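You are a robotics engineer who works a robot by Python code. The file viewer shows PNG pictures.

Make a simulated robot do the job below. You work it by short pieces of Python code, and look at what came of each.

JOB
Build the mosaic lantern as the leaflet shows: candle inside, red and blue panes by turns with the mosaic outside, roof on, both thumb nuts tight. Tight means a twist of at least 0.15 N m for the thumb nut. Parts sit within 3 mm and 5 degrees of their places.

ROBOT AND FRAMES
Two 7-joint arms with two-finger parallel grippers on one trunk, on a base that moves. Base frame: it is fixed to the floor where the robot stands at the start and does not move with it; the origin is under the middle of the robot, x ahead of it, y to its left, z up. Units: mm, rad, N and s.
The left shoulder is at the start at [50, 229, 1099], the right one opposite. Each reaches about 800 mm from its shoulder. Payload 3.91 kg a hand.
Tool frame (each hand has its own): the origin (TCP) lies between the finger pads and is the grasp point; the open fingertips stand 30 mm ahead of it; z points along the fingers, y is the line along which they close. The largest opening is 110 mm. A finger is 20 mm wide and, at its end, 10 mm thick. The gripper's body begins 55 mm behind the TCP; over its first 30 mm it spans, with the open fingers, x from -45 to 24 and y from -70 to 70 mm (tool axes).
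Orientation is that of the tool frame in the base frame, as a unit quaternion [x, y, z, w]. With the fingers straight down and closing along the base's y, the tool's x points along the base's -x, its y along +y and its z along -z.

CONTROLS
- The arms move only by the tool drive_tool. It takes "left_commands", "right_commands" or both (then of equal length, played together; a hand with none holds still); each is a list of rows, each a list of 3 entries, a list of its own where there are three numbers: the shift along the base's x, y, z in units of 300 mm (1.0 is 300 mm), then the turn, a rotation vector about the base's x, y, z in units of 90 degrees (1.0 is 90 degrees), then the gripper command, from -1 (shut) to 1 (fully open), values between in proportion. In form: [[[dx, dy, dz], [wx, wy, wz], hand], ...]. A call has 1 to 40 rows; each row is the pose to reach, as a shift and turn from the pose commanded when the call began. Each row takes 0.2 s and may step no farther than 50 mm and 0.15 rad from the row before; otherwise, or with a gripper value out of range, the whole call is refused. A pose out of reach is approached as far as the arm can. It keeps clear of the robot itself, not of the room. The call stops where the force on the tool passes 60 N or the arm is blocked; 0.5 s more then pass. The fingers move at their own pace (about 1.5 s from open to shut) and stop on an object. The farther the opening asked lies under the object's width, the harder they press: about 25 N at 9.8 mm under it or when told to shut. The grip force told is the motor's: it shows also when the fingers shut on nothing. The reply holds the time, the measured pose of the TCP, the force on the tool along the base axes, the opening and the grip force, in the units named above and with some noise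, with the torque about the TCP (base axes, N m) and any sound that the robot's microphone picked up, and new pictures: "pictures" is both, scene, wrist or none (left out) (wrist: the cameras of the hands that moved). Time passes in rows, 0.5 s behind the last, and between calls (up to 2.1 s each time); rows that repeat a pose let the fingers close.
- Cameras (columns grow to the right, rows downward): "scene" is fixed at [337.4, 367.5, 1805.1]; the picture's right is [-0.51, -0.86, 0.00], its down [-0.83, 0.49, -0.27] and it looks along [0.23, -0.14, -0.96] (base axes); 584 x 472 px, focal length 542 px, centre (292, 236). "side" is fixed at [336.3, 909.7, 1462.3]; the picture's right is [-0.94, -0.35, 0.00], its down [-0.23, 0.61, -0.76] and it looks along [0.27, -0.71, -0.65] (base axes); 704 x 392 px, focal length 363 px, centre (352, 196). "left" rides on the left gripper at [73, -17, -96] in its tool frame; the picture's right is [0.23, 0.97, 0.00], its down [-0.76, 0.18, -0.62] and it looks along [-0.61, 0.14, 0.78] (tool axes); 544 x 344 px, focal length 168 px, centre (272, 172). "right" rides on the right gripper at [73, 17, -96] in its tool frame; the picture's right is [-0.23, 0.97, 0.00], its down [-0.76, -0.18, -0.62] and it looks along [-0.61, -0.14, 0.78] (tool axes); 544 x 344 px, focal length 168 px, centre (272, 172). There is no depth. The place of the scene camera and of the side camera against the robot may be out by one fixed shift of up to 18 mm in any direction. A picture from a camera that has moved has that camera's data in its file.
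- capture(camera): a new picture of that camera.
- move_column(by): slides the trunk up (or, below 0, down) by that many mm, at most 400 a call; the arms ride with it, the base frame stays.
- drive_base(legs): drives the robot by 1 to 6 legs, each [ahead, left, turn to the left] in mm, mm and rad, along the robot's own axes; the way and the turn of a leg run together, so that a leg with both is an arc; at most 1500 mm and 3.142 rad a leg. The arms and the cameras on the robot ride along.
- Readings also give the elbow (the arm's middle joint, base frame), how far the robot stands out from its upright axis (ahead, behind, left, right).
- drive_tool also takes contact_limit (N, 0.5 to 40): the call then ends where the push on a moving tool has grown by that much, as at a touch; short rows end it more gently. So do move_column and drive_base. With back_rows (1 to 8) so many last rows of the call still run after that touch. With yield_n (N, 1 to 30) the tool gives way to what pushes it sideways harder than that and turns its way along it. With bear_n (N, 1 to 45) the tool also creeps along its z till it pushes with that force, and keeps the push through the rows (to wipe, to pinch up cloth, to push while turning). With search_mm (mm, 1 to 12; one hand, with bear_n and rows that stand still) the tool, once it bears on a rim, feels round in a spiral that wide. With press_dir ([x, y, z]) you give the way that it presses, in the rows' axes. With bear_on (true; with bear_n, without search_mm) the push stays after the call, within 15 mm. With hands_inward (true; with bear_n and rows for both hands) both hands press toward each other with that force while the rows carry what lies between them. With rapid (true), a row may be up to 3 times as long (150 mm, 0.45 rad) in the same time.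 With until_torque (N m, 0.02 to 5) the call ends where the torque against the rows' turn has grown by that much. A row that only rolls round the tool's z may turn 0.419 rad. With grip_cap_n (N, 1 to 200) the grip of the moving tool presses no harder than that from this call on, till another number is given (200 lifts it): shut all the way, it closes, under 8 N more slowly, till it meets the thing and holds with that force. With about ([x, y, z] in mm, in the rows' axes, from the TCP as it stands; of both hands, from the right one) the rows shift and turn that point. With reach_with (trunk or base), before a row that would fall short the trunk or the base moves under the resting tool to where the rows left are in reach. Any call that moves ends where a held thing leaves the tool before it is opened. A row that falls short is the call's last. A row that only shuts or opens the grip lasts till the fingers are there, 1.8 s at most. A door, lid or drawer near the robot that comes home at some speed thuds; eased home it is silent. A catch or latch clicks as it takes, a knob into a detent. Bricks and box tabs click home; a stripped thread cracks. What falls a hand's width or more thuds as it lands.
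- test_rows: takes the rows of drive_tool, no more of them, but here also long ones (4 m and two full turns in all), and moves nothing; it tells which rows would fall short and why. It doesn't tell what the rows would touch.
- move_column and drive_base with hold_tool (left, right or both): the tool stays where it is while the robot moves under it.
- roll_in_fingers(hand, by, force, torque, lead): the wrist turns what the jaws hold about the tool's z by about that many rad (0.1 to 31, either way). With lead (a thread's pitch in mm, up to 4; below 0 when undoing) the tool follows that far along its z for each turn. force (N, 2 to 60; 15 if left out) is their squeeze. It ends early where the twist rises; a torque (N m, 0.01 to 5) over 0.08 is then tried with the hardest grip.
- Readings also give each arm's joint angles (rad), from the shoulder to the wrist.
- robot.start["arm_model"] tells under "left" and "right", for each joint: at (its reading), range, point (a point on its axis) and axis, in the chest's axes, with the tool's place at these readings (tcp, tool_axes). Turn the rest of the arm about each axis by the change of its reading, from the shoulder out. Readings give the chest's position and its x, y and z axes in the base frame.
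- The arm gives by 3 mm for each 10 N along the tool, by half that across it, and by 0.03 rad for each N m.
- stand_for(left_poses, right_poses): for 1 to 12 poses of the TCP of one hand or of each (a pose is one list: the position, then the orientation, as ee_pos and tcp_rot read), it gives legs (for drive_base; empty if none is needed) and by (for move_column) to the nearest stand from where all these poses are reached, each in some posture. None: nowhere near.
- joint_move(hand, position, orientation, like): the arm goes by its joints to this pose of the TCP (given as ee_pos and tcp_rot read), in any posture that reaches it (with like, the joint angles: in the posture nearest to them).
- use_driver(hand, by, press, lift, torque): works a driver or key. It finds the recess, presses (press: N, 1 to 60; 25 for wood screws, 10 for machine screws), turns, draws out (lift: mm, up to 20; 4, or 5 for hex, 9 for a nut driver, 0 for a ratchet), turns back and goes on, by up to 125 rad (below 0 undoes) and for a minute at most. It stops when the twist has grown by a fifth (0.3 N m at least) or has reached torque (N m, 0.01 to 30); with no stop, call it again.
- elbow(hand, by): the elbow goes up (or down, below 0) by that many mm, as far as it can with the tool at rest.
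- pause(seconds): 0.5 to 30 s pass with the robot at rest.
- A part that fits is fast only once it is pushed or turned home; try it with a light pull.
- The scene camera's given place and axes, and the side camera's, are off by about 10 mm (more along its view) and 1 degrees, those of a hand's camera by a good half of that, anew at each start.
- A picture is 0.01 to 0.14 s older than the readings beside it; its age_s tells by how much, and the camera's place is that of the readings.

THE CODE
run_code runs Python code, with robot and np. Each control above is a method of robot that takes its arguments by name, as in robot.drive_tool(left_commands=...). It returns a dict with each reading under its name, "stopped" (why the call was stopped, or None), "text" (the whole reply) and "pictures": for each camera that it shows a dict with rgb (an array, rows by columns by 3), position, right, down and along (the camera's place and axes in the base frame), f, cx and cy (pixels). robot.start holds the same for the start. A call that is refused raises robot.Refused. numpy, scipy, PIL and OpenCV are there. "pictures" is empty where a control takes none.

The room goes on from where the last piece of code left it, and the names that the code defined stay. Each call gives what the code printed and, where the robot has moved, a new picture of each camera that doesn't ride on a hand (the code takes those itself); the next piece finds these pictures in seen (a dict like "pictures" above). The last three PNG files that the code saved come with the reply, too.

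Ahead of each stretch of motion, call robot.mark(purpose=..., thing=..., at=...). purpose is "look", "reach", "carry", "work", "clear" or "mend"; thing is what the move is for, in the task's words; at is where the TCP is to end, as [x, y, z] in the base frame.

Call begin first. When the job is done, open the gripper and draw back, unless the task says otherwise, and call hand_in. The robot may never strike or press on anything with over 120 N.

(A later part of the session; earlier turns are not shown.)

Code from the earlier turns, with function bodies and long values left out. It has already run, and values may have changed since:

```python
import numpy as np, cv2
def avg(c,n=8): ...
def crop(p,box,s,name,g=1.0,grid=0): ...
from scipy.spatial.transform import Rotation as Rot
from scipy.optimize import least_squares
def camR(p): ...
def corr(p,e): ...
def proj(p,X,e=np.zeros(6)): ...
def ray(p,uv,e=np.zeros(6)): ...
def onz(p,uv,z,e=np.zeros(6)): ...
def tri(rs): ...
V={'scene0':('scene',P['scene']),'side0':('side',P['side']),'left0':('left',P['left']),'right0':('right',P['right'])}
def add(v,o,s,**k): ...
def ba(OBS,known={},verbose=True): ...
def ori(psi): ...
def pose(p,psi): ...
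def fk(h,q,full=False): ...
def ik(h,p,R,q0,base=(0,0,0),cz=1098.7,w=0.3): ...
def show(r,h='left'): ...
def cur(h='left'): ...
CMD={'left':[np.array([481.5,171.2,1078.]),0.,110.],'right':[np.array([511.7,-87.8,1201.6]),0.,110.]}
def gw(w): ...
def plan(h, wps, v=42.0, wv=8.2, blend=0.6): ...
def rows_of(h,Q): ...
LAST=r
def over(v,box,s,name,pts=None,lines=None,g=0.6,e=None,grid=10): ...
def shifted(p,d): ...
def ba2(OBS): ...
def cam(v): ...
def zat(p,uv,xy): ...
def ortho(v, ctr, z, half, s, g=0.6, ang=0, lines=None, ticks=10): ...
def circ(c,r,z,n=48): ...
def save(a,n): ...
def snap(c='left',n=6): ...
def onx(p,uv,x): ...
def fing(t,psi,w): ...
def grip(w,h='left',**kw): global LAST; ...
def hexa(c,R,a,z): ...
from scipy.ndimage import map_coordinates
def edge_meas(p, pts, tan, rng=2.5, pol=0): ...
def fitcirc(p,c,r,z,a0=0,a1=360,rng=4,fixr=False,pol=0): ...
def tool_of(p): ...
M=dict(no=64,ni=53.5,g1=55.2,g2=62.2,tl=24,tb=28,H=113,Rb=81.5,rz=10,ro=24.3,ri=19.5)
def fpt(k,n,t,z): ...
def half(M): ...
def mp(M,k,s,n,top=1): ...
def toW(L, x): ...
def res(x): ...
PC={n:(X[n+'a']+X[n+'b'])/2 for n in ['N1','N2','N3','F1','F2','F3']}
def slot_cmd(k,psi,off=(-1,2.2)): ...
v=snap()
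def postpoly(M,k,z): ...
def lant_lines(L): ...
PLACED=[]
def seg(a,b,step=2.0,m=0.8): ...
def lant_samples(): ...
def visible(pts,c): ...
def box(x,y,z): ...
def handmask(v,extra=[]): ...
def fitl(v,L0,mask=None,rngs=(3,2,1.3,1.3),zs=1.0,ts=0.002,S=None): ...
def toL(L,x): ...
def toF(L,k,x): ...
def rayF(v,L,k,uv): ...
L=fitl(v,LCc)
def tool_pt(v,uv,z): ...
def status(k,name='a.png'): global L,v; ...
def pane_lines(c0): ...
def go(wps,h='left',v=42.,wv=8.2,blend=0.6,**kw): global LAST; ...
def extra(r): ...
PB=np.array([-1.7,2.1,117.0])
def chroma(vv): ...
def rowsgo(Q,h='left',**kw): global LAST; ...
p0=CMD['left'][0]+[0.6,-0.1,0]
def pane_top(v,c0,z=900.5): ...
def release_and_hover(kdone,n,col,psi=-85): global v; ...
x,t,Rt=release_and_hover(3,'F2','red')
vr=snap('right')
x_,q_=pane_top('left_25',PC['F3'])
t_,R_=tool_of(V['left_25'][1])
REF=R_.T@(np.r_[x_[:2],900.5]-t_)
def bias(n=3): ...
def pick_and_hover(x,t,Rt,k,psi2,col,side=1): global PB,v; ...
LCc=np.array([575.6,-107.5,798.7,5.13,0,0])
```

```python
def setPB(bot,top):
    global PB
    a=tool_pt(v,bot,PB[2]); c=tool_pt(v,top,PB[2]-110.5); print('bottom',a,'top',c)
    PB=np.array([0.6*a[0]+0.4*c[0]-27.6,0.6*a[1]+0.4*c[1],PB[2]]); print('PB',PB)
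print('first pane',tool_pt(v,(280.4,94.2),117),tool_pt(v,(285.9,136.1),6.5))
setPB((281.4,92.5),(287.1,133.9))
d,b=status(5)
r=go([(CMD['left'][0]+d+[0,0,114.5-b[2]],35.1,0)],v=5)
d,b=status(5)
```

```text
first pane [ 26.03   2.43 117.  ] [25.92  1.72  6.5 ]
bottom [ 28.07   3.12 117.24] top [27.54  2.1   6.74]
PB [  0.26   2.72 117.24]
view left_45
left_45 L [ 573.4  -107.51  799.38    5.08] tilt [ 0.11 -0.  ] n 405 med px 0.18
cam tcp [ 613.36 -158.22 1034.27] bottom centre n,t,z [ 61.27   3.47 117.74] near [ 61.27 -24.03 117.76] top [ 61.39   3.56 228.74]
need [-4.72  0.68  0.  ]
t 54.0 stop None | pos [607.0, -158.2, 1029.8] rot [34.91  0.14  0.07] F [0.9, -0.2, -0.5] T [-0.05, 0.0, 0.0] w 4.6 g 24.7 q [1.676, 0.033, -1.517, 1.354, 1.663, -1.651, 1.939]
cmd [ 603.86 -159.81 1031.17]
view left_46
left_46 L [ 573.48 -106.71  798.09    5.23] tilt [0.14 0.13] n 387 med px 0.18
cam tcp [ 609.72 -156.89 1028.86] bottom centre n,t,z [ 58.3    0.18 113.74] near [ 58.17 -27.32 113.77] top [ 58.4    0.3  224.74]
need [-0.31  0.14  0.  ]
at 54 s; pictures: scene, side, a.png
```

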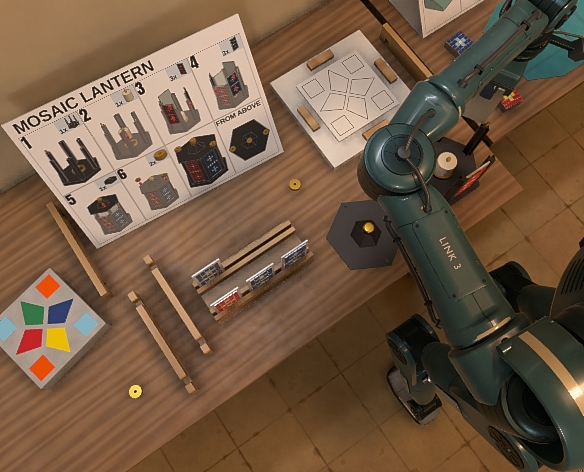

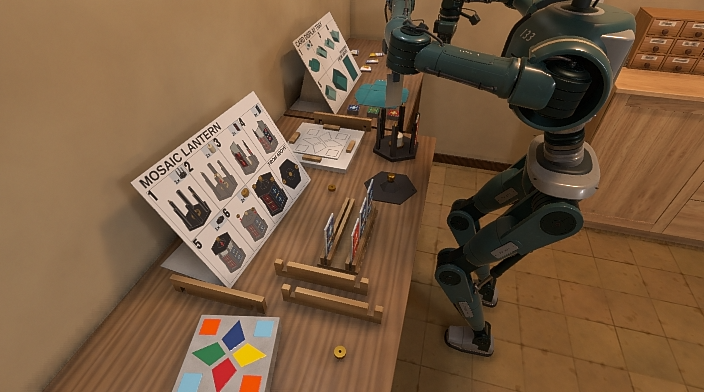

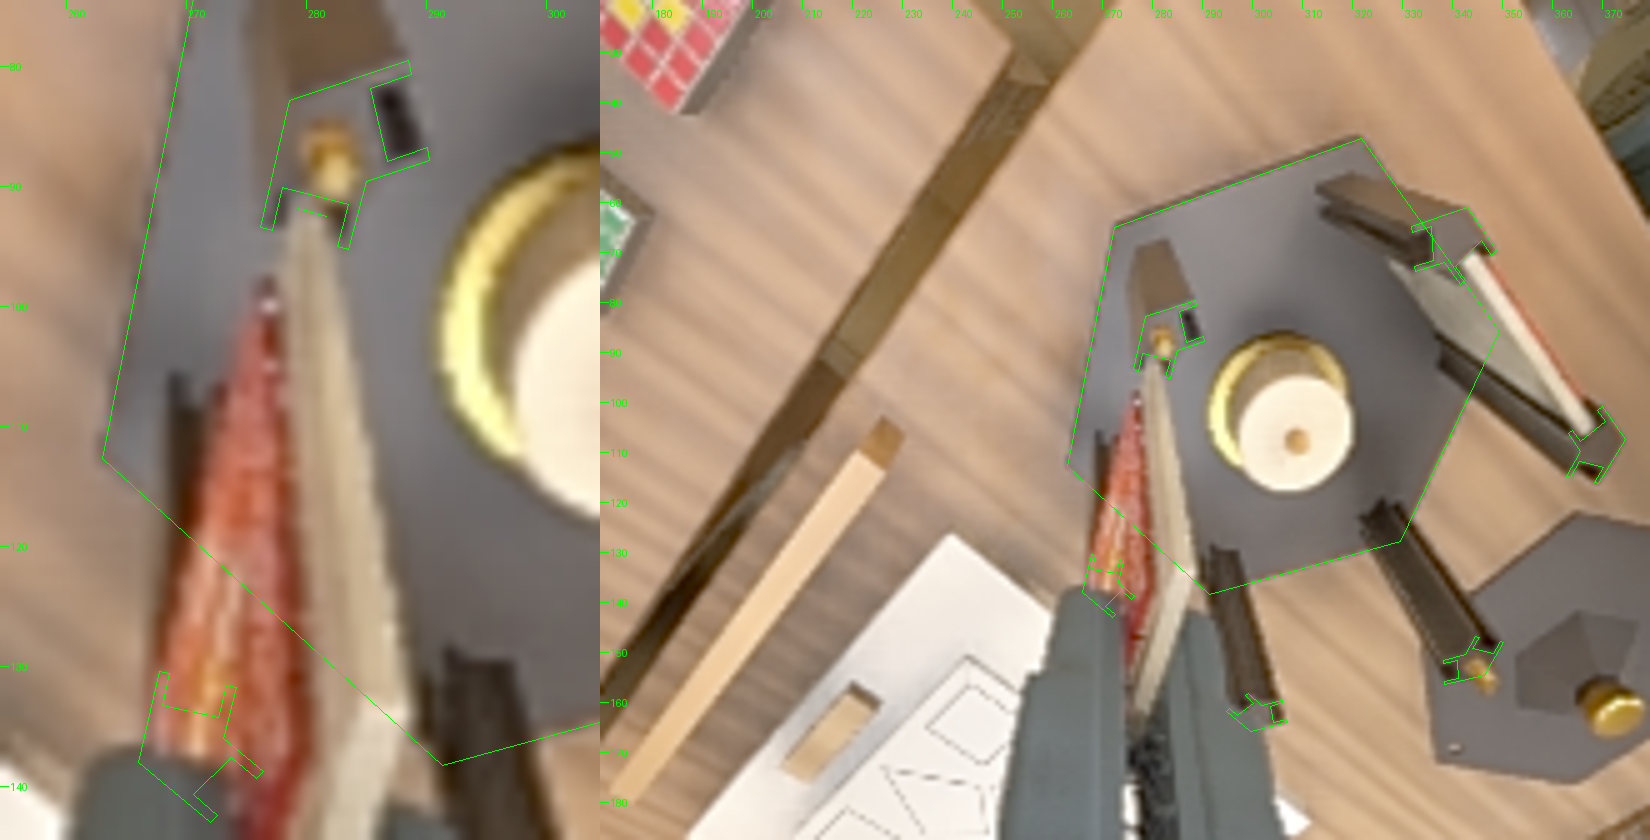

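```python
def insert(k,d,b,lim=6):
    p,psi,w=CMD['left']; p0=p+d; zs=[-0.3,-2.5,-6]+list(np.arange(-11,-b[2]-6,-5.))
    if np.linalg.norm(d)>0.7: zs=[0]+zs
    r=rowsgo([(p0+[0,0,z],psi,0) for z in zs],contact_limit=lim)
    return status(k)
d,b=insert(5,d,b)
```

```text
t 55.5 stop stopped in row 5 (left hand): the force on the tool changed by as much as was asked; the commanded pose now lies on the row's line, as far along as the tool got | pos [606.3, -157.0, 1026.4] rot [34.91  0.22 -0.07] F [0.6, -0.5, -0.5] T [-0.01, 0.05, 0.02] w 4.6 g 24.9 q [1.669, 0.037, -1.517, 1.363, 1.656, -1.649, 1.946]
cmd [ 603.55 -159.66 1026.37]
view left_47
left_47 L [ 573.73 -108.48  797.78    5.13] tilt [ 0.   -0.02] n 384 med px 0.19
cam tcp [ 607.49 -157.7  1025.51] bottom centre n,t,z [ 56.93  -1.09 110.49] near [ 56.84 -28.59 110.53] top [ 56.99  -0.91 221.49]
need [ 1.5  -0.25  0.  ]
at 55 s; pictures: scene, side, a.png
```

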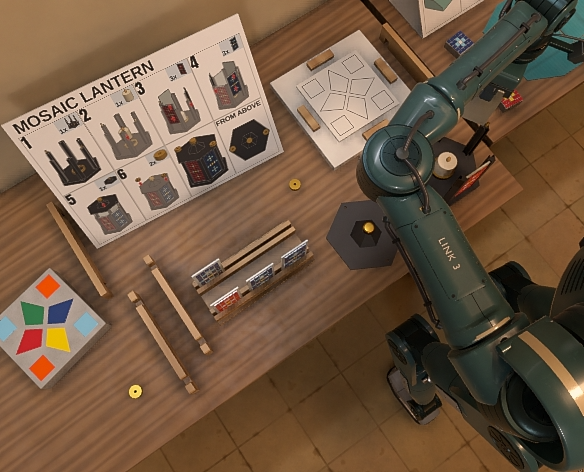

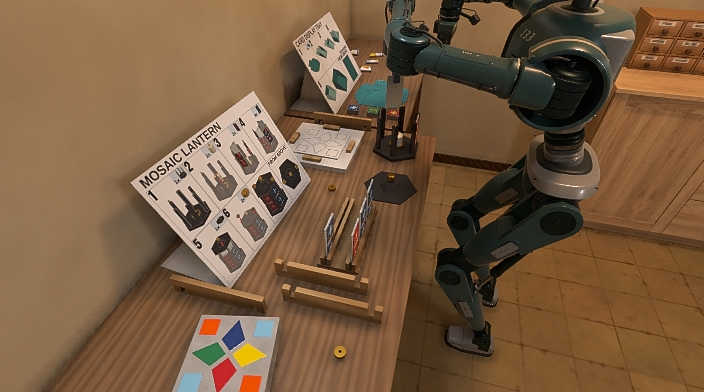

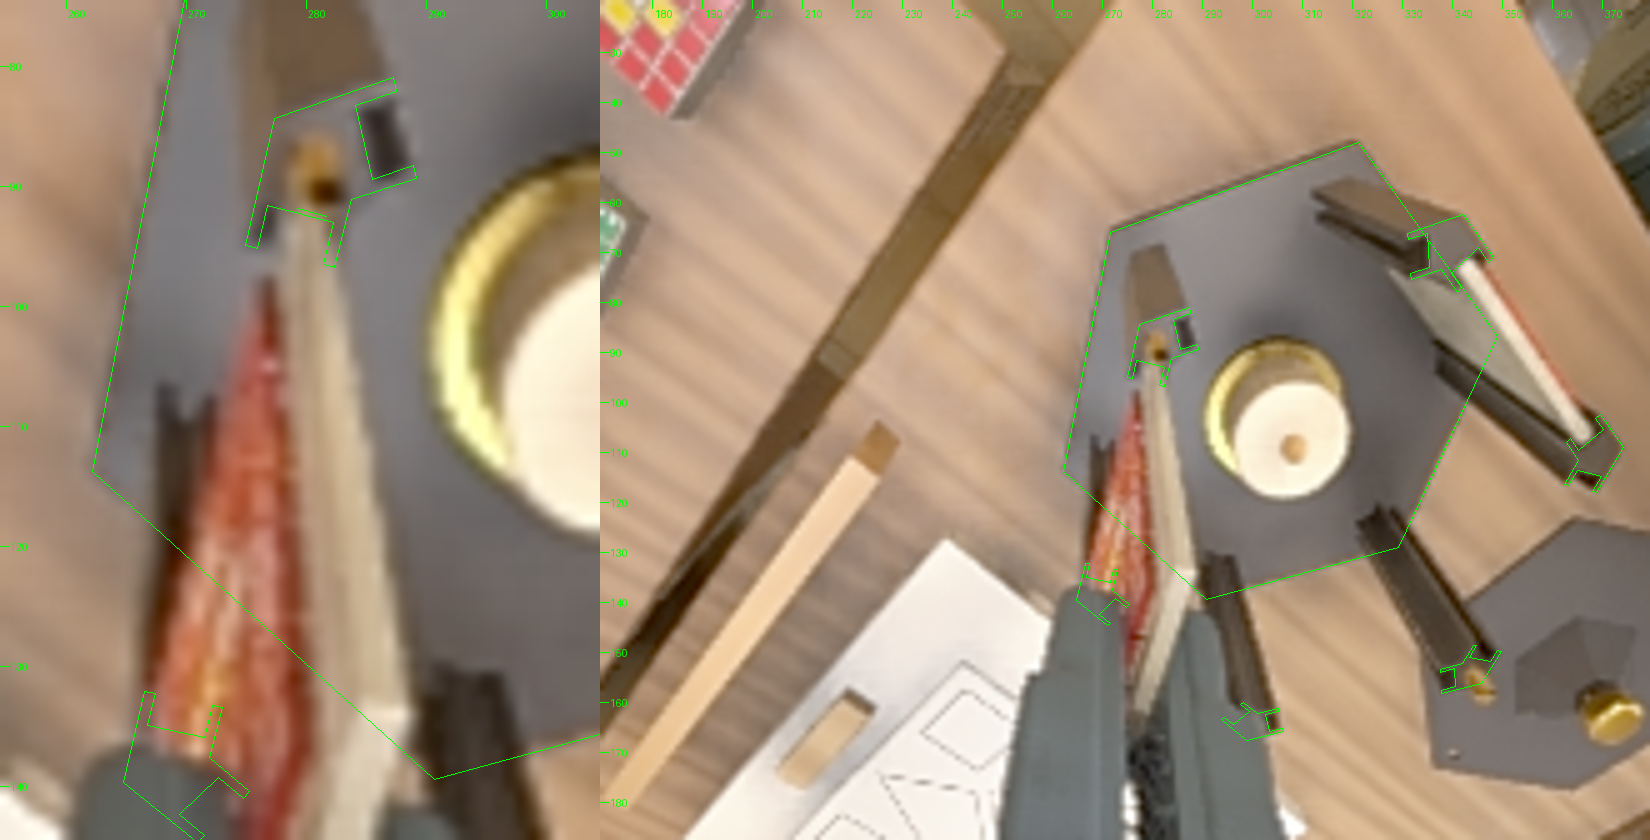

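```python
def retry(k,d,b,lim=6):
    p,psi,w=CMD['left']; p0=p+d; zs=[1.3,0.8,-1.5,-5]+list(np.arange(-10,-b[2]-6,-5.))
    r=rowsgo([(p0+[0,0,z],psi,0) for z in zs],contact_limit=lim)
    return status(k)
d,b=retry(5,d*0.85,b)
```

```text
t 57.0 stop stopped in row 5 (left hand): the force on the tool changed by as much as was asked; the commanded pose now lies on the row's line, as far along as the tool got | pos [606.4, -157.6, 1026.5] rot [34.91  0.22 -0.07] F [-0.1, 0.3, 0.8] T [-0.01, 0.03, 0.0] w 4.6 g 24.8 q [1.667, 0.035, -1.515, 1.363, 1.655, -1.651, 1.946]
cmd [ 604.83 -159.87 1026.54]
view left_48
left_48 L [ 572.79 -107.54  799.76    5.31] tilt [0.07 0.01] n 380 med px 0.19
cam tcp [ 606.48 -157.67 1027.5 ] bottom centre n,t,z [ 57.26  -1.75 110.57] near [ 57.16 -29.24 110.6 ] top [ 57.39  -1.62 221.57]
need [1.85 0.4  0.  ]
at 57 s; pictures: scene, side, a.png
```

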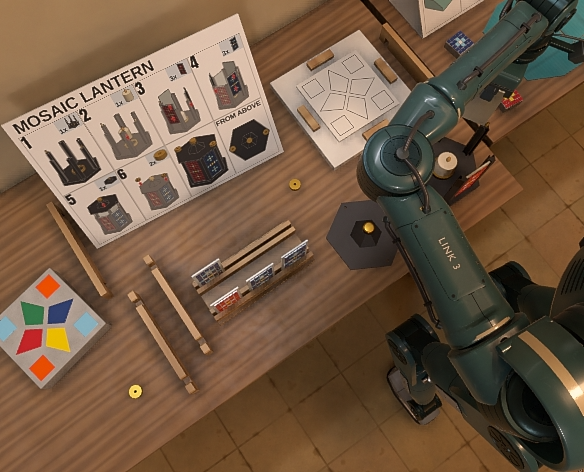

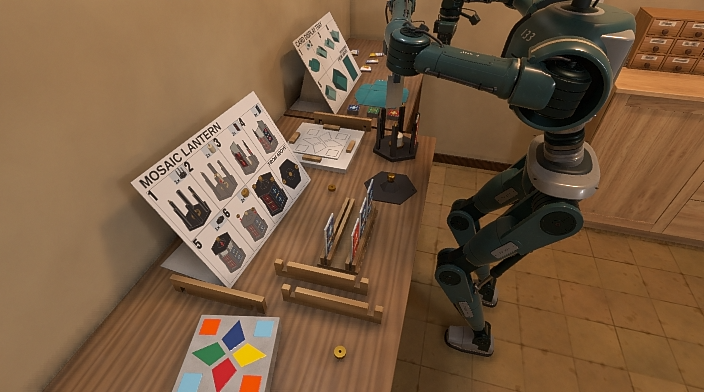

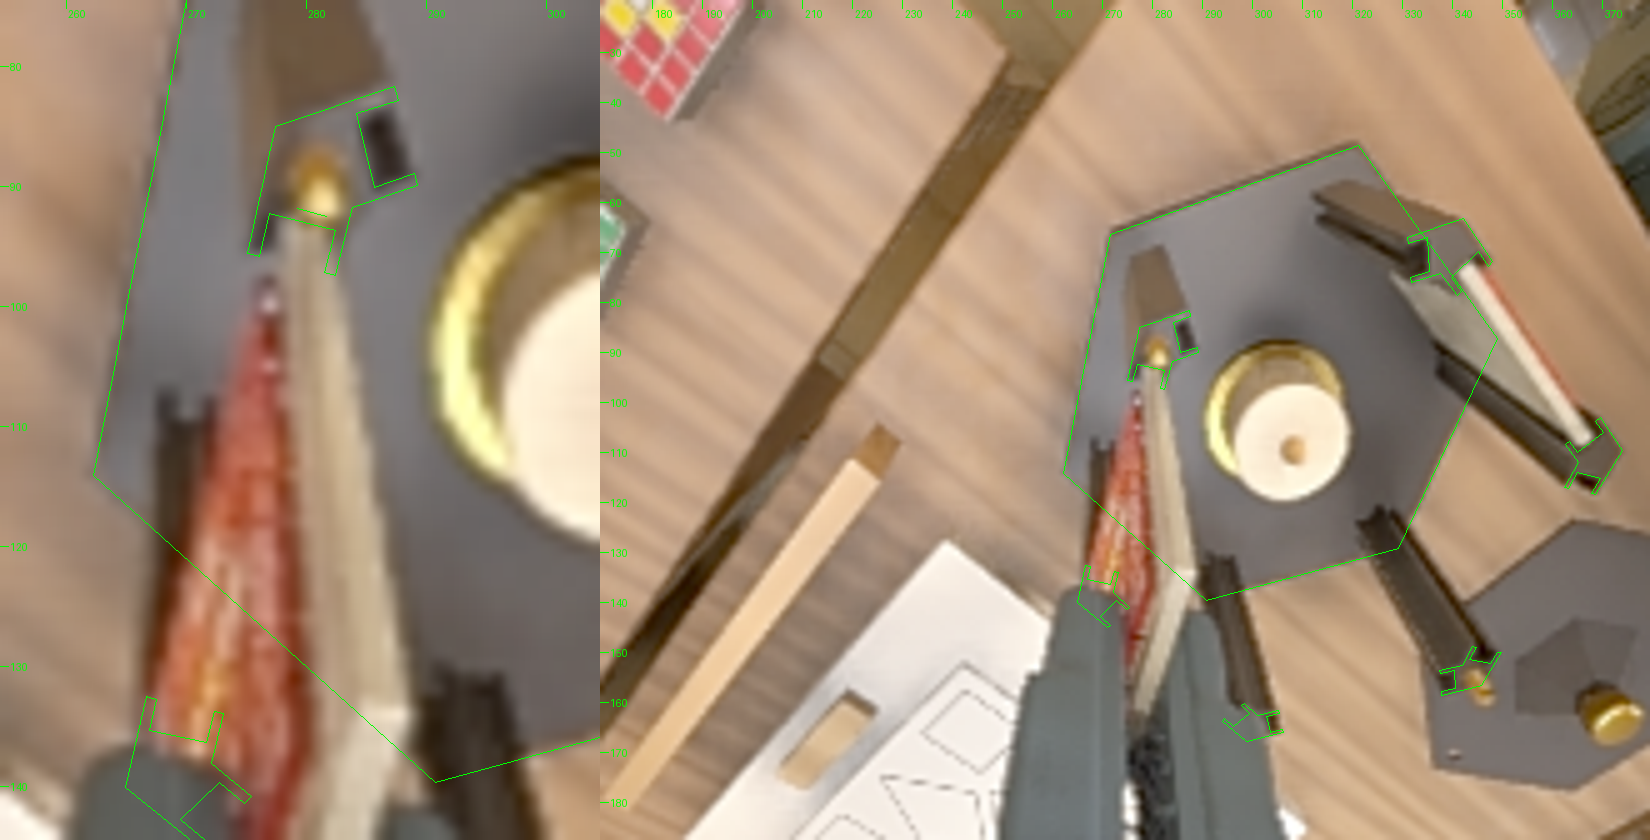

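```python
AL=[0.]
def ori2(psi,al): return ori(psi)*Rot.from_euler('y',-al,degrees=True)
def send(q,**kw):
    # q rows: x,y,z,psi,w,alpha
    global LAST
    q=np.array(q,float); p0,s0,w0=CMD['left']; Rinv=ori2(s0,AL[0]).inv()
    rows=[[list(map(float,(a[:3]-p0)/300)),list(map(float,(ori2(a[3],a[5])*Rinv).as_rotvec()/(np.pi/2))),gw(a[4])] for a in q]
    K=np.vstack([np.r_[p0,s0,w0,AL[0]],q]); r=robot.drive_tool(left_commands=rows,**kw); LAST=r; e=q[-1]
    if r['stopped']:
        import re; m=re.search(r'row (\d+)',r['stopped']); n=int(m.group(1)) if m else len(q)
        D=np.vstack([np.linspace(a,b,30) for a,b in zip(K[max(0,n-3):n],K[max(0,n-3)+1:n+1])]); e=D[np.abs(D[:,2]-r['left_ee_pos'][2]).argmin()]
    CMD['left']=[e[:3].copy(),e[3],e[4]]; AL[0]=e[5]
    show(r); extra(r); print('cmd',e); return r
def go2(wps,v=42.,wv=8.0,blend=0.6,**kw):
    p0,s0,w0=CMD['left']; K=np.array([np.r_[p0,s0,w0,AL[0]]]+[np.r_[p,s,w,a] for p,s,w,a in wps],float)
    d=np.maximum(np.maximum(np.linalg.norm(np.diff(K[:,:3],axis=0),axis=1)/v,np.hypot(np.diff(K[:,3]),np.diff(K[:,5]))/wv),0.3)
    T=np.r_[0,np.cumsum(d)]; n=int(np.ceil(T[-1]+2*blend)); tt=np.linspace(-blend,T[-1]+blend,n+1)[1:]
    Q=np.array([[np.interp(t+np.linspace(-blend,blend,21),T,K[:,j]).mean() for j in range(6)] for t in tt])
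    for i in range(0,len(Q),40):
        r=send(Q[i:i+40],**kw)
        if r['stopped']: break
    return r
ZTOP=110.9
def face_rows(k,b,tz):
    # b: measured bottom centre (n,t,z); tz: list of (far offset, height over the post tops, lean)
    p,psi,w=CMD['left']; bw=p+ori2(psi,AL[0]).apply(PB); Rf=Rot.from_euler('z',60*k+5.13,degrees=True)
    far=-ori(psi).apply([1,0,0]); out=[]
    for f,z,a in tz:
        B=bw+Rf.apply([58-b[0],-b[1],ZTOP+z-b[2]])+far*f; out.append(np.r_[B-ori2(psi,a).apply(PB),psi,0,a])
    return out
robot.mark(purpose='mend',thing='red pane',at=[600,-163,1033])
r=send(face_rows(5,b,[(-1.5,3,0.3),(0,5,2.5),(1.8,5.5,5)]))
d,b=status(5)
```

```text
t 57.8 stop None | pos [601.4, -162.8, 1031.7] rot [34.94 -4.    2.94] F [0.4, 0.5, -1.8] T [0.05, 0.01, -0.01] w 4.6 g 24.9 q [1.702, 0.009, -1.534, 1.398, 1.613, -1.665, 2.0]
cmd [ 599.79 -164.32 1031.94   35.1     0.      5.  ]
view left_49
left_49 L [ 575.21 -106.79  799.01    5.09] tilt [ 0.48 -0.44] n 387 med px 0.17
cam tcp [ 602.71 -162.04 1031.83] bottom centre n,t,z [ 58.17   2.16 116.14] near [ 58.09 -25.25 114.01] top [ 57.78  -6.43 226.8 ]
need [-1.87 -1.1   0.  ]
at 58 s; pictures: scene, side, a.png
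```

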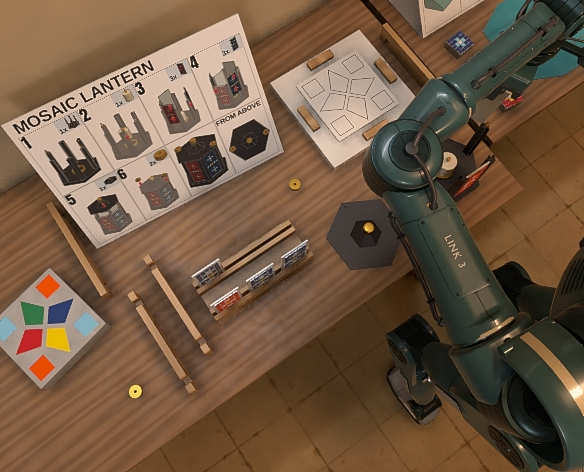

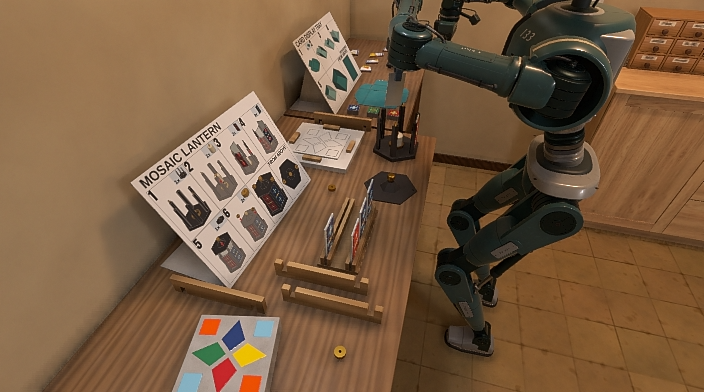

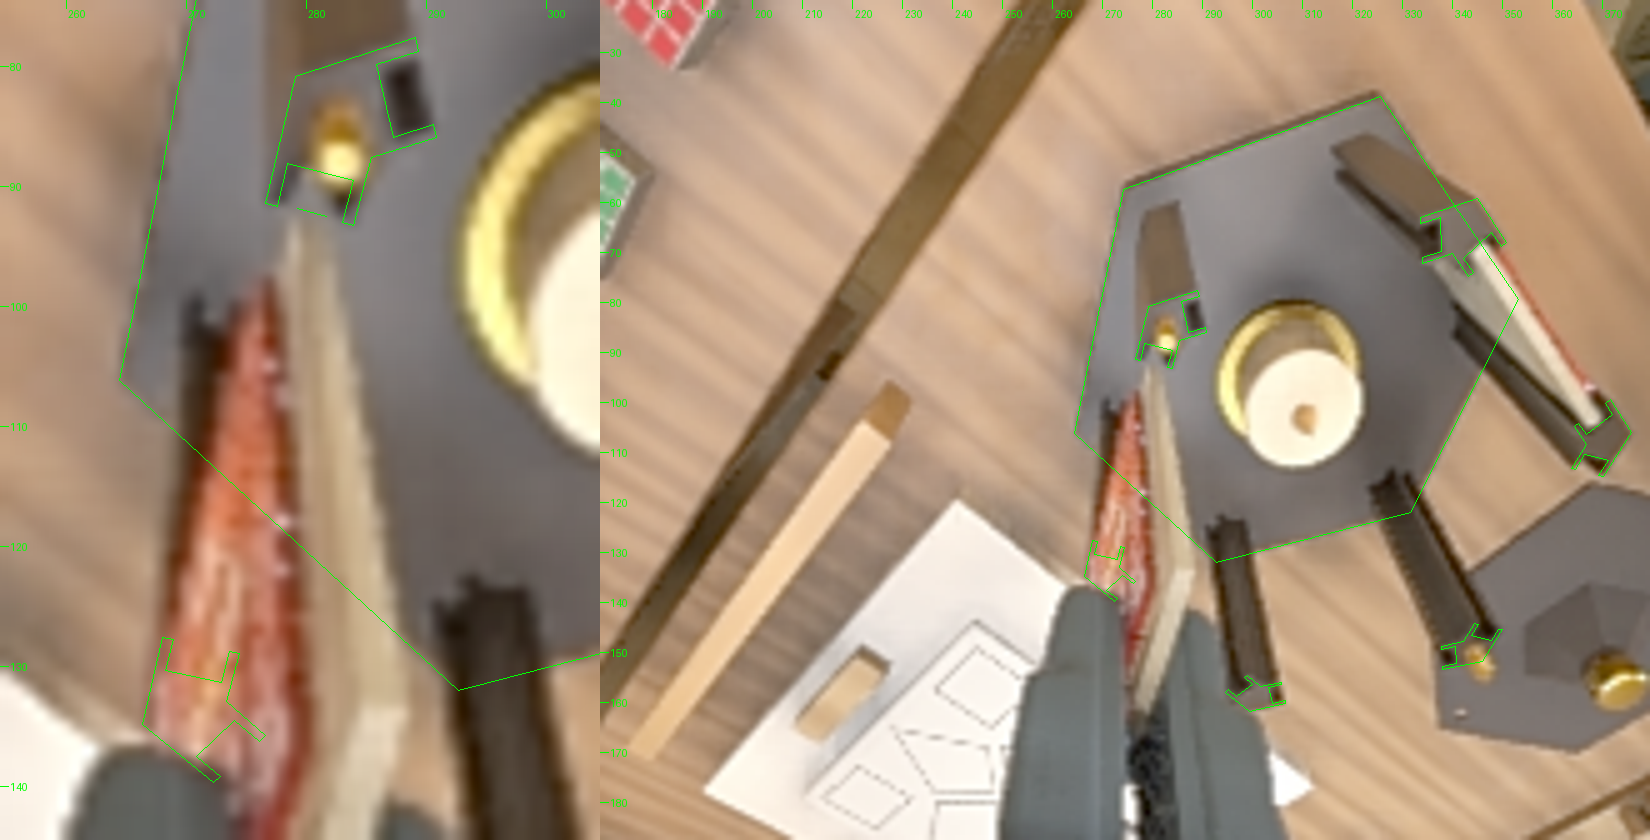

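```python
def insert2(k,b,lim=7):
    tz=[(1.8,3,5),(1.7,0.6,5),(0.2,-0.1,5),(-0.9,-1.2,5),(-0.8,-4,4),(-0.3,-7,2),(0,-11,0)]+[(0,z,0) for z in np.arange(-16,-ZTOP-7,-5.)]
    r=send(face_rows(k,b,tz),contact_limit=lim)
    return status(k)
robot.mark(purpose='carry',thing='red pane',at=[607,-159,916])
d,b=insert2(5,b)
```

```text
t 63.9 stop None | pos [606.2, -157.5, 913.2] rot [35.17 -0.14 -0.07] F [-2.9, 2.3, 5.2] T [0.04, 0.06, 0.08] w 4.6 g 25.1 q [1.492, 0.035, -1.648, 1.361, 1.51, -1.478, 1.948]
cmd [ 606.28 -159.55  911.13   35.1     0.      0.  ]
view left_50
left_50 L [ 573.97 -107.12  798.74    5.27] tilt [0.04 0.08] n 316 med px 0.18
cam tcp [ 608.33 -156.84  914.34] bottom centre n,t,z [57.64 -0.7  -1.56] near [ 57.57 -28.2   -1.63] top [ 57.55  -0.98 109.44]
need [0.78 0.11 0.  ]
at 64 s; pictures: scene, side, a.png
```

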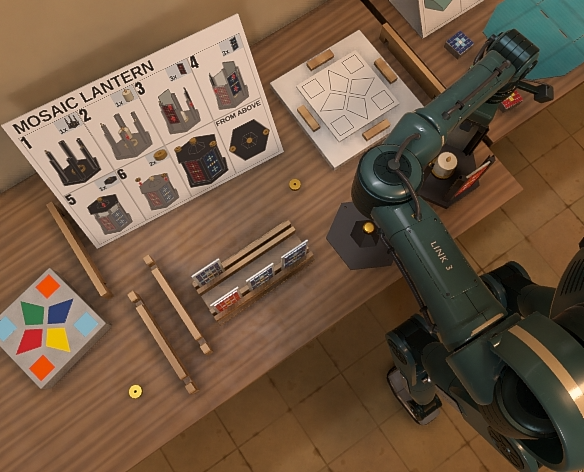

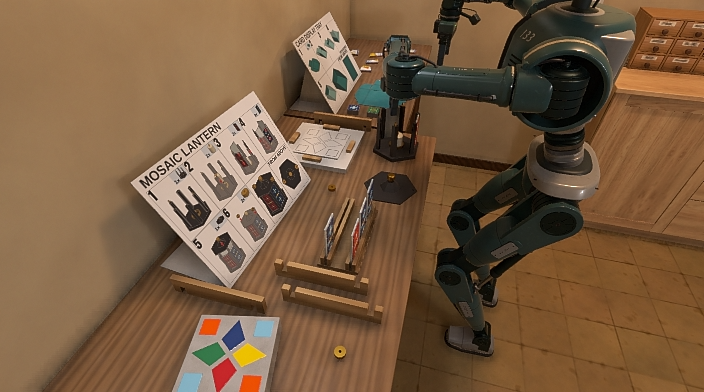

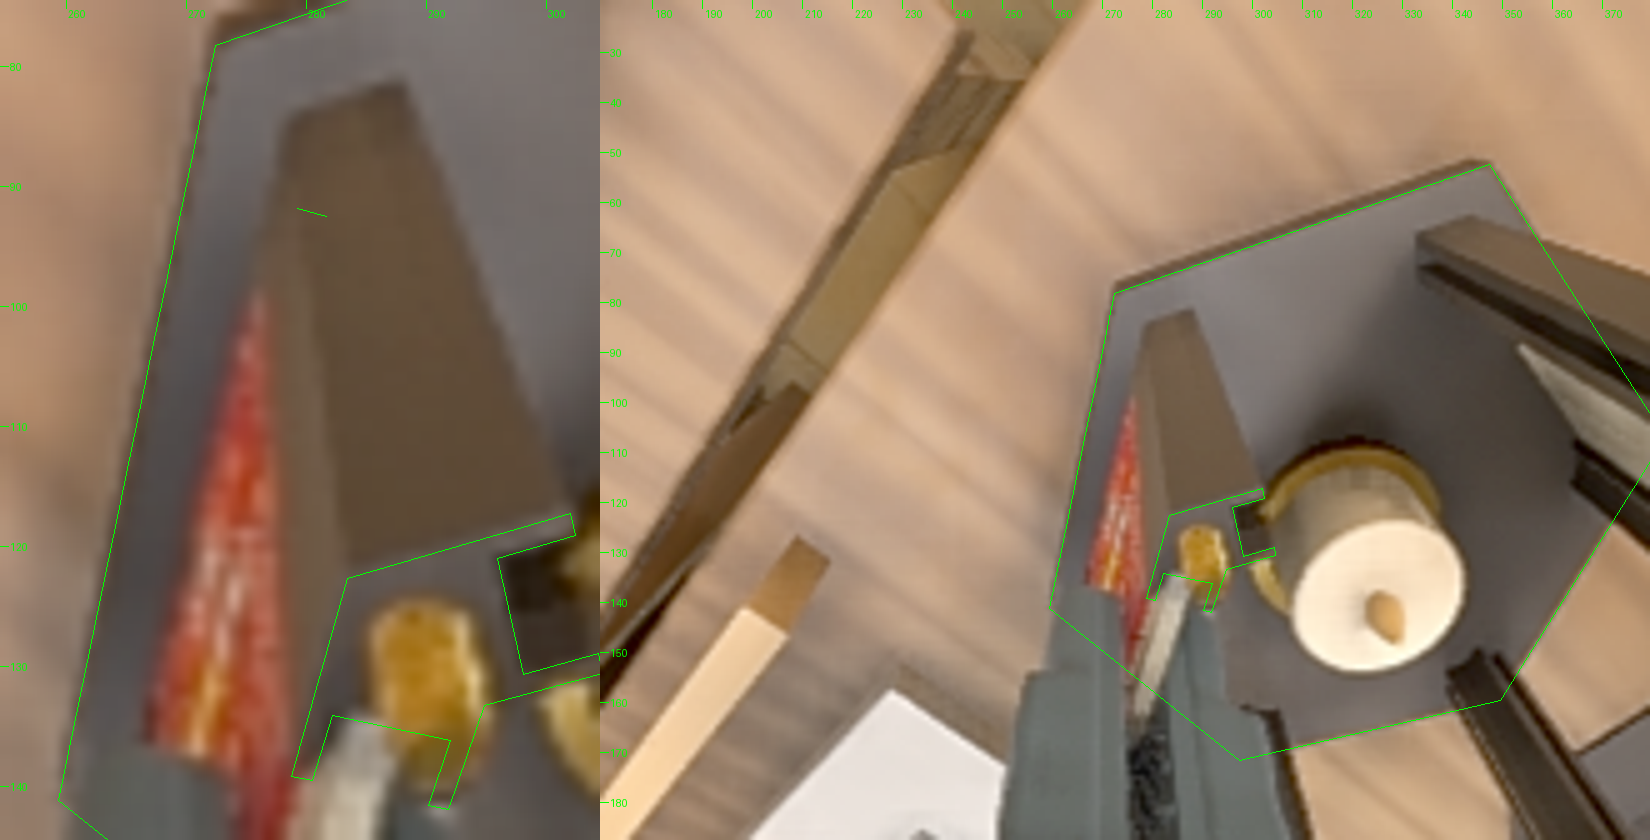

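```python
def lcmd():
    t,R=tool_of(V[v][1]); return V[v][1]['cmd'][0]+toW(L,[0,0,M['H']])-t
print(lcmd())
LCM=np.array([571.8,-109.8,909.5])
x,t,Rt=release_and_hover(5,'N1','red')
vr=snap('right'); crop(V[vr][1],(370,30,544,170),5,'c.png',0.6,10)
```

```text
[ 572.09 -109.91  907.41]
t 64.9 stop None | pos [608.3, -158.3, 914.4] rot [35.17 -0.14 -0.07] F [0.2, -0.1, -0.6] T [0.03, -0.02, -0.02] w 19.9 g 0.1 q [1.492, 0.035, -1.646, 1.361, 1.508, -1.478, 1.948]
  >> left_mean force: [-0.46, 0.19, 0.07]
  >> right_mean force: [0.05, -0.06, -0.47]
t 69.1 stop None | pos [534.4, 393.2, 943.1] rot [-84.89   0.15  -0.17] F [-0.3, -0.9, 0.5] T [-0.02, 0.01, 0.0] w 22.7 g 0.3 q [1.422, 1.534, -1.503, 1.77, 1.553, -1.497, -1.244]
cmd [535.42 393.54 942.  ]
view left_51
pane top [539.1  392.74   5.22] 40 0.19
cam tcp [536.06 393.95 943.53] pane in tool [-1.39  3.19 43.01]
view right_52
at 69 s; pictures: scene, side, b.png, c.png
```

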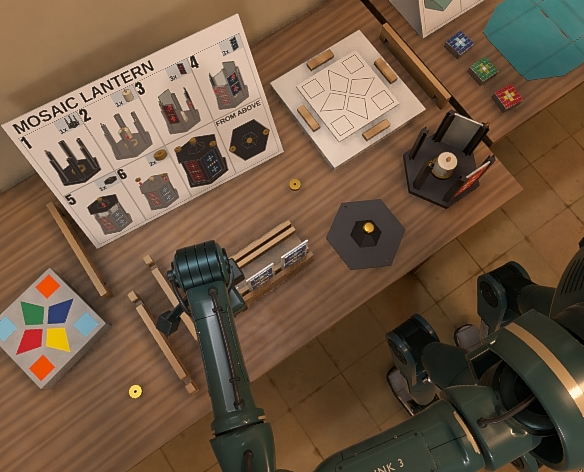

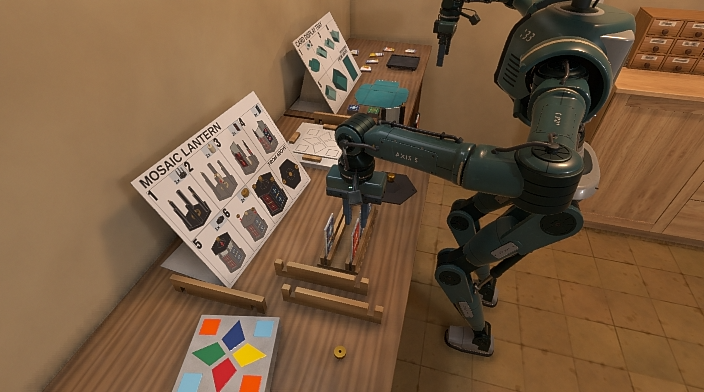

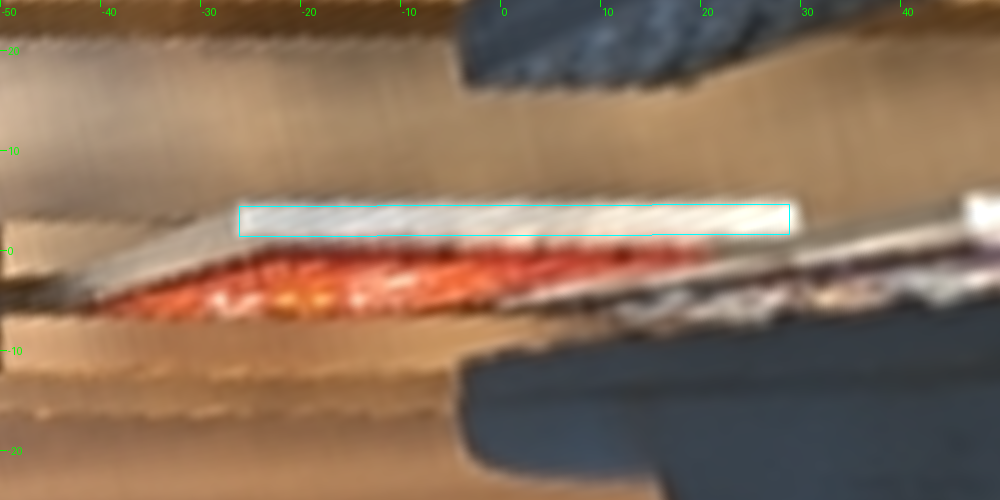

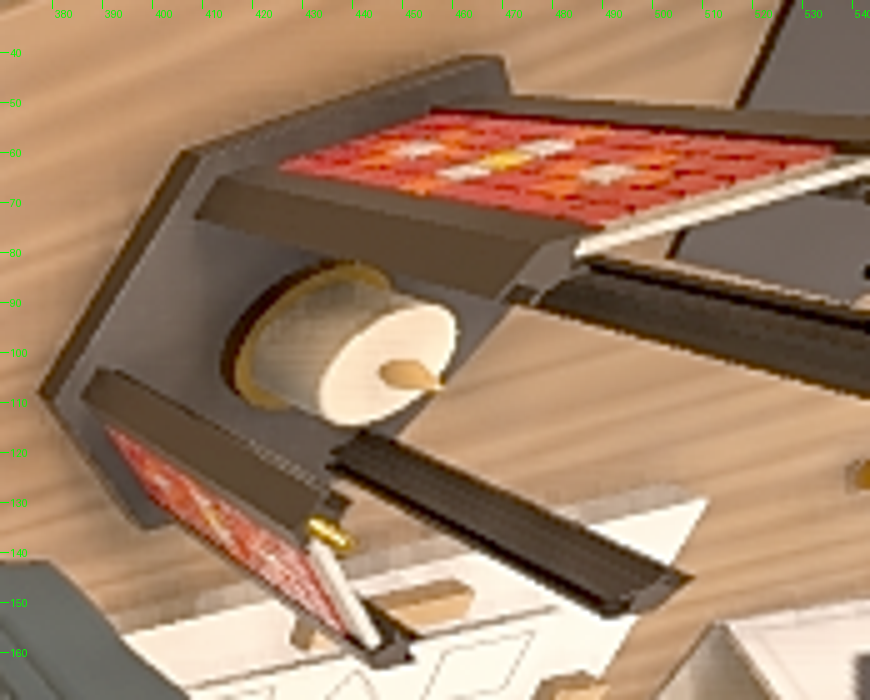

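```python
def pick_and_hover(x,t,Rt,k,psi2,col,side=1,far=1.8,hz=8):
    global PB,v
    p,psi,w=CMD['left']; yo=1.0+0.9*side
    d=Rt@(Rt.T@(np.r_[x[:2],900.5]-t)-[0.4,yo,0]); xy=p[:2]+d[:2]; zg=907.5
    go([((*xy,925),psi,21),((*xy,zg),psi,18)],v=20)
    v0=snap(); t0,R0_=tool_of(V[v0][1]); x0,q=pane_top(v0,x); it=R0_.T@(np.r_[x0[:2],900.5]-t0); print('in tool',it)
    im0=ortho(v0,t0,900.5,(50,15),10,g=1,ang=5,lines=[q])
    if abs(it[0])>4 or abs(it[1]-yo)>3: save(im0,'b.png'); print('NOT GRIPPED'); return None,None
    r=grip(0); v1=snap(); save(np.vstack([im0,ortho(v1,t0,900.5,(50,15),10,g=1,ang=5,lines=[q])]),'b.png')
    if not 3.5<r['left_width']<6.5: print('BAD GRIP'); return None,None
    PB=np.array([it[0]-0.7,yo+0.4,117+0.5*(it[2]-6.4)]); print('PB',PB)
    c=LCM+Rot.from_euler('z',5.13,degrees=True).apply(fpt(k,58,0,hz))-ori(psi2).apply([far,0,0]); tg=c-ori2(psi2,5).apply(PB)
    robot.mark(purpose='carry',thing=col+' pane',at=[c[0],c[1],915])
    go2([((*xy,965),psi,0,0),((*xy,1035),psi,0,0),((*(0.65*xy+0.35*tg[:2]),1064),psi+0.35*(psi2-psi),0,1),((*tg[:2],1064),psi2,0,5),(tg,psi2,0,5)],v=38)
    out=status(k); save(np.hstack([chroma(x) for x in ['left_44',v]]),'c.png'); return out
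LCc=np.array([574.6,-107.4,798.7,5.13,0,0])
d,b=pick_and_hover(x,t,Rt,1,-204.9,'red',far=-2.5,hz=9)
```

```text
t 70.1 stop None | pos [536.4, 391.7, 910.1] rot [-84.89   0.15  -0.17] F [-0.2, 0.2, 0.3] T [-0.03, 0.0, -0.02] w 19.5 g 0.0 q [1.358, 1.511, -1.538, 1.751, 1.529, -1.4, -1.237]
cmd [536.6  391.77 907.5 ]
view left_53
pane top [538.95 393.55   4.92] 38 0.29
in tool [1.42 0.18 9.04]
t 70.9 stop None | pos [536.7, 391.7, 910.0] rot [-84.89   0.15  -0.17] F [1.2, -0.7, 0.5] T [-0.01, -0.02, 0.01] w 4.6 g 25.3 q [1.358, 1.511, -1.538, 1.749, 1.529, -1.4, -1.237]
  >> left_mean force: [0.02, 0.02, -0.38]
  >> right_mean force: [-0.15, 0.01, 0.14]
view left_54
PB [  0.72   2.3  118.32]
t 75.5 stop None | pos [608.8, -58.5, 1036.6] rot [155.07   4.7    2.1 ] F [0.1, -1.2, -0.2] T [0.02, -0.01, 0.02] w 4.6 g 24.5 q [1.693, 0.307, -1.52, 1.538, 1.751, -1.721, -2.327]
cmd [ 608.13  -60.18 1036.43 -204.9     0.      5.  ]
view left_55
left_55 L [ 575.24 -108.64  798.1     4.88] tilt [-0.12  0.03] n 410 med px 0.18
cam tcp [ 608.61  -57.23 1036.5 ] bottom centre n,t,z [ 58.05   1.39 120.62] near [ 58.14 -26.   118.16] top [ 57.92  -8.55 231.18]
need [ 1.24 -0.63  0.  ]
at 76 s; pictures: scene, side, b.png, a.png, c.png
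```

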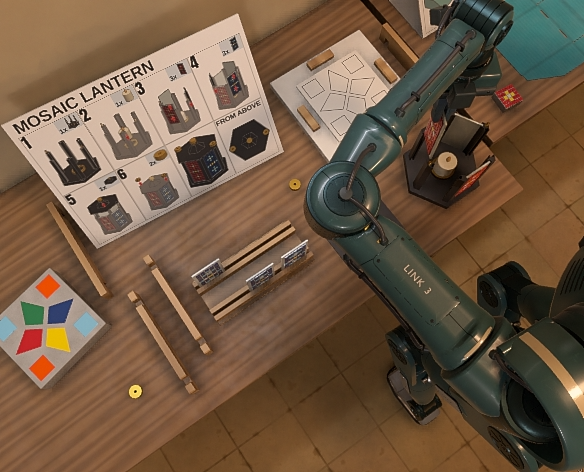

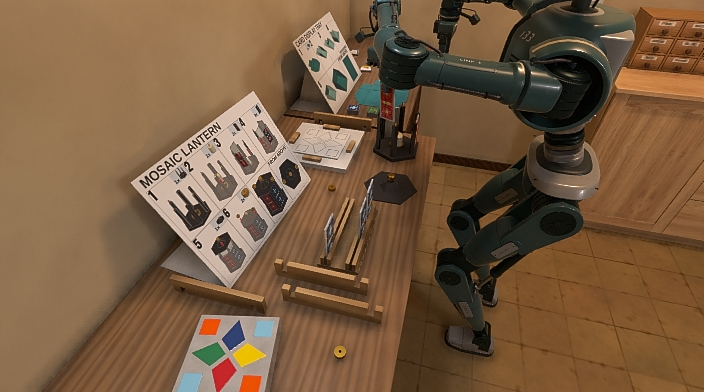

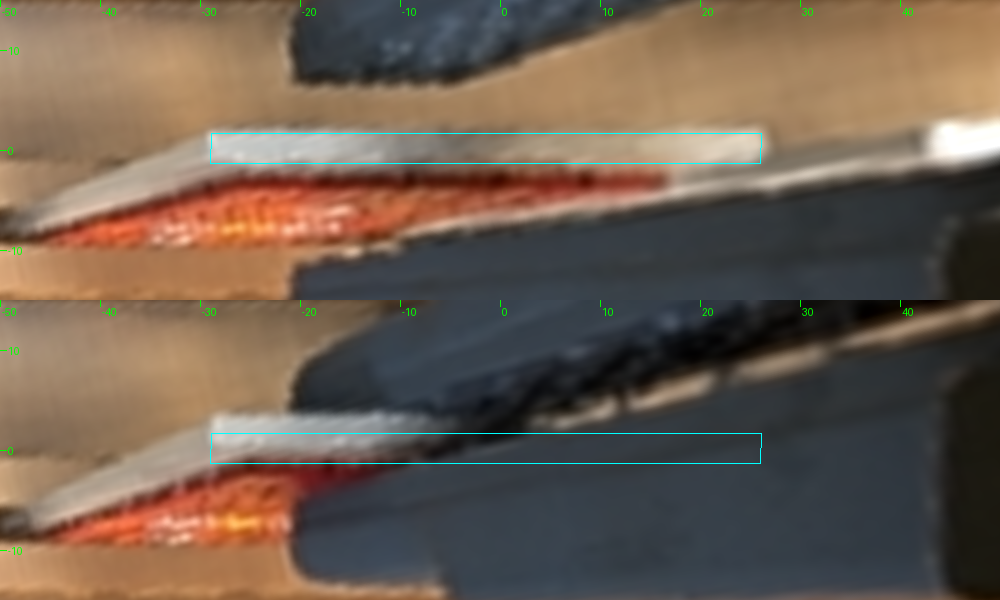

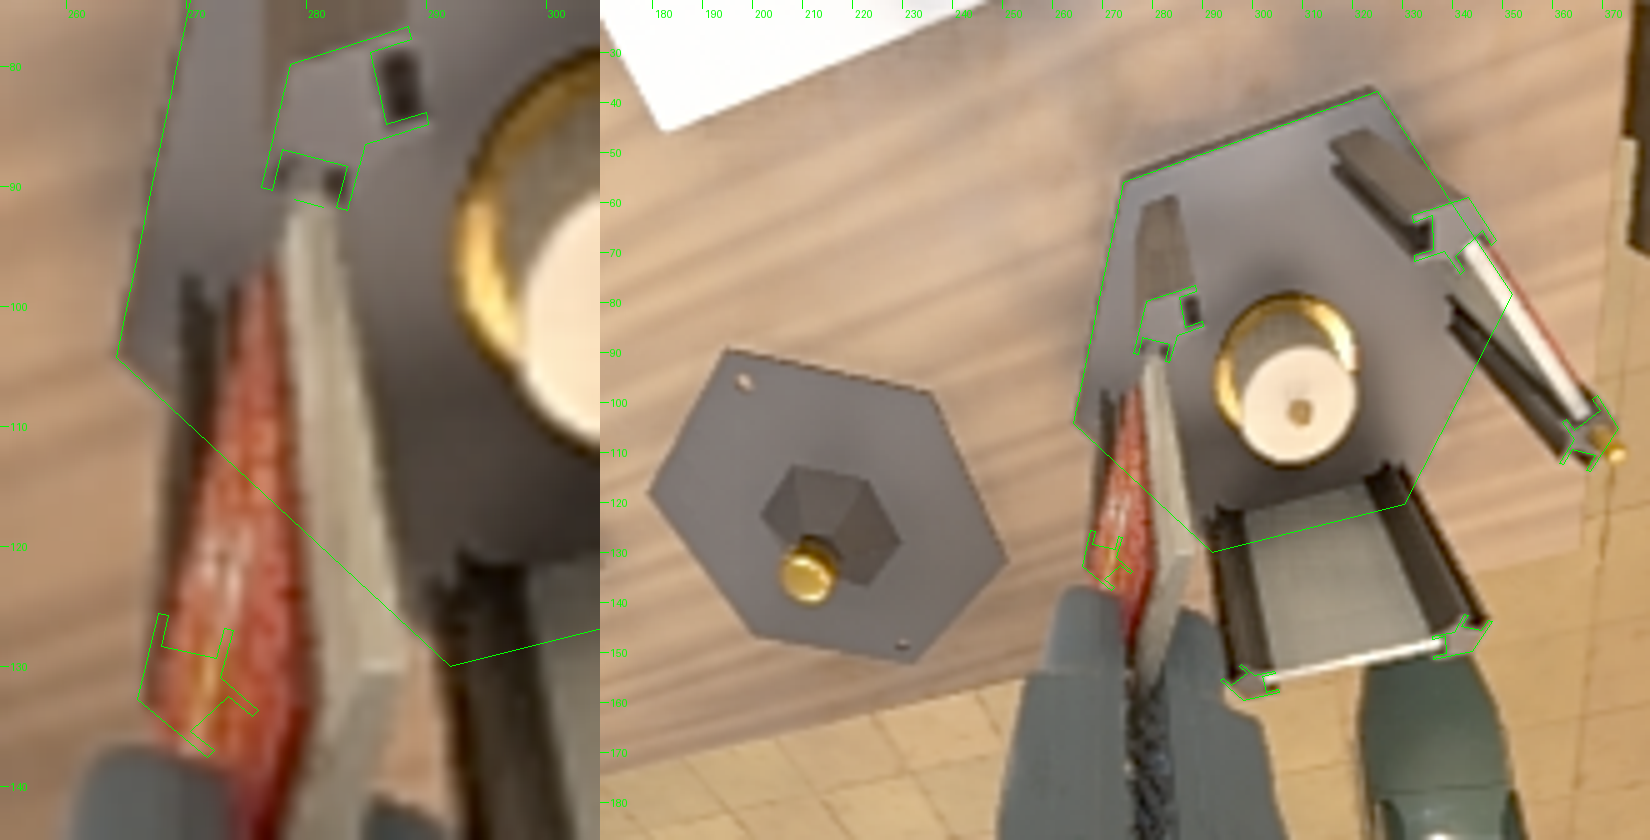

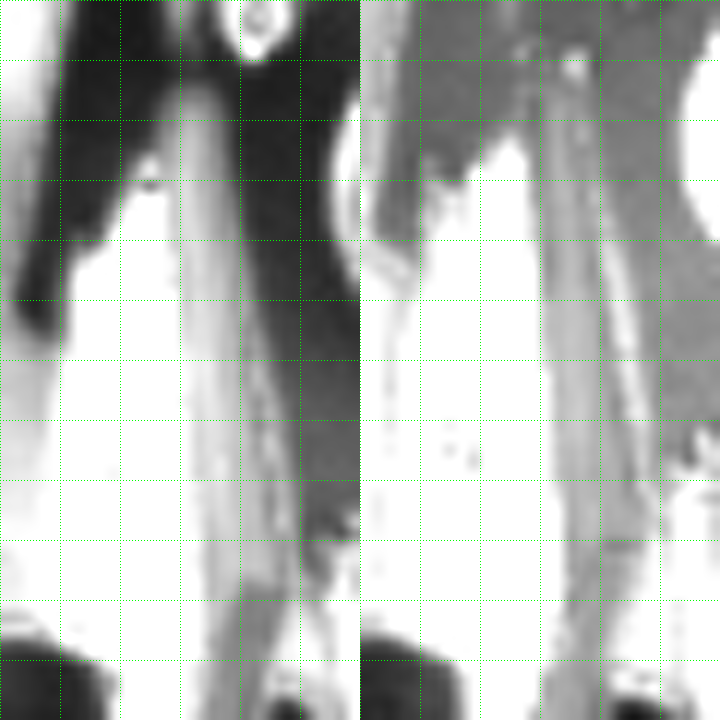

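```python
PB[2]=119.8; setPB((281.5,91.6),(286.9,131.0))
d,b=status(1)
def insert2(k,b,lim=7,f=1.6):
    tz=[(f,4,5),(f,0.6,5),(0.2,-0.1,5),(-0.9,-1.2,5),(-0.8,-4,4),(-0.3,-7,2),(0,-11,0)]+[(0,z,0) for z in np.arange(-16,-ZTOP-7,-5.)]
    r=send(face_rows(k,b,tz),contact_limit=lim)
    return status(k)
d,b=insert2(1,b,f=1.3); print(lcmd())
```

```text
bottom [ 28.52   3.24 119.8 ] top [28.42  1.89  9.3 ]
PB [  0.88   2.7  119.8 ]
view left_56
left_56 L [ 575.25 -108.65  798.14    4.89] tilt [-0.13  0.02] n 409 med px 0.18
cam tcp [ 608.61  -57.23 1036.5 ] bottom centre n,t,z [ 57.65   1.34 119.08] near [ 57.74 -26.05 116.61] top [ 57.53  -8.63 229.64]
need [ 1.36 -0.25  0.  ]
t 77.1 stop stopped in row 6 (left hand): the force on the tool changed by as much as was asked; the commanded pose now lies on the row's line, as far along as the tool got | pos [613.7, -59.0, 1030.4] rot [155.19   4.14   1.97] F [0.2, 0.4, -0.3] T [-0.03, -0.02, 0.0] w 4.6 g 25.0 q [1.681, 0.3, -1.524, 1.525, 1.731, -1.712, -2.335]
cmd [ 609.31  -60.35 1028.15 -204.9     0.      5.  ]
view left_57
left_57 L [ 575.43 -109.37  798.64    4.96] tilt [-0.24  0.12] n 385 med px 0.19
cam tcp [ 613.73  -58.95 1030.96] bottom centre n,t,z [ 58.58  -4.35 113.14] near [ 58.69 -31.75 110.87] top [ 58.12 -13.5  223.76]
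need [-4.18  1.31  0.  ]
[ 571.24 -110.29  907.7 ]
at 77 s; pictures: scene, side, a.png
```

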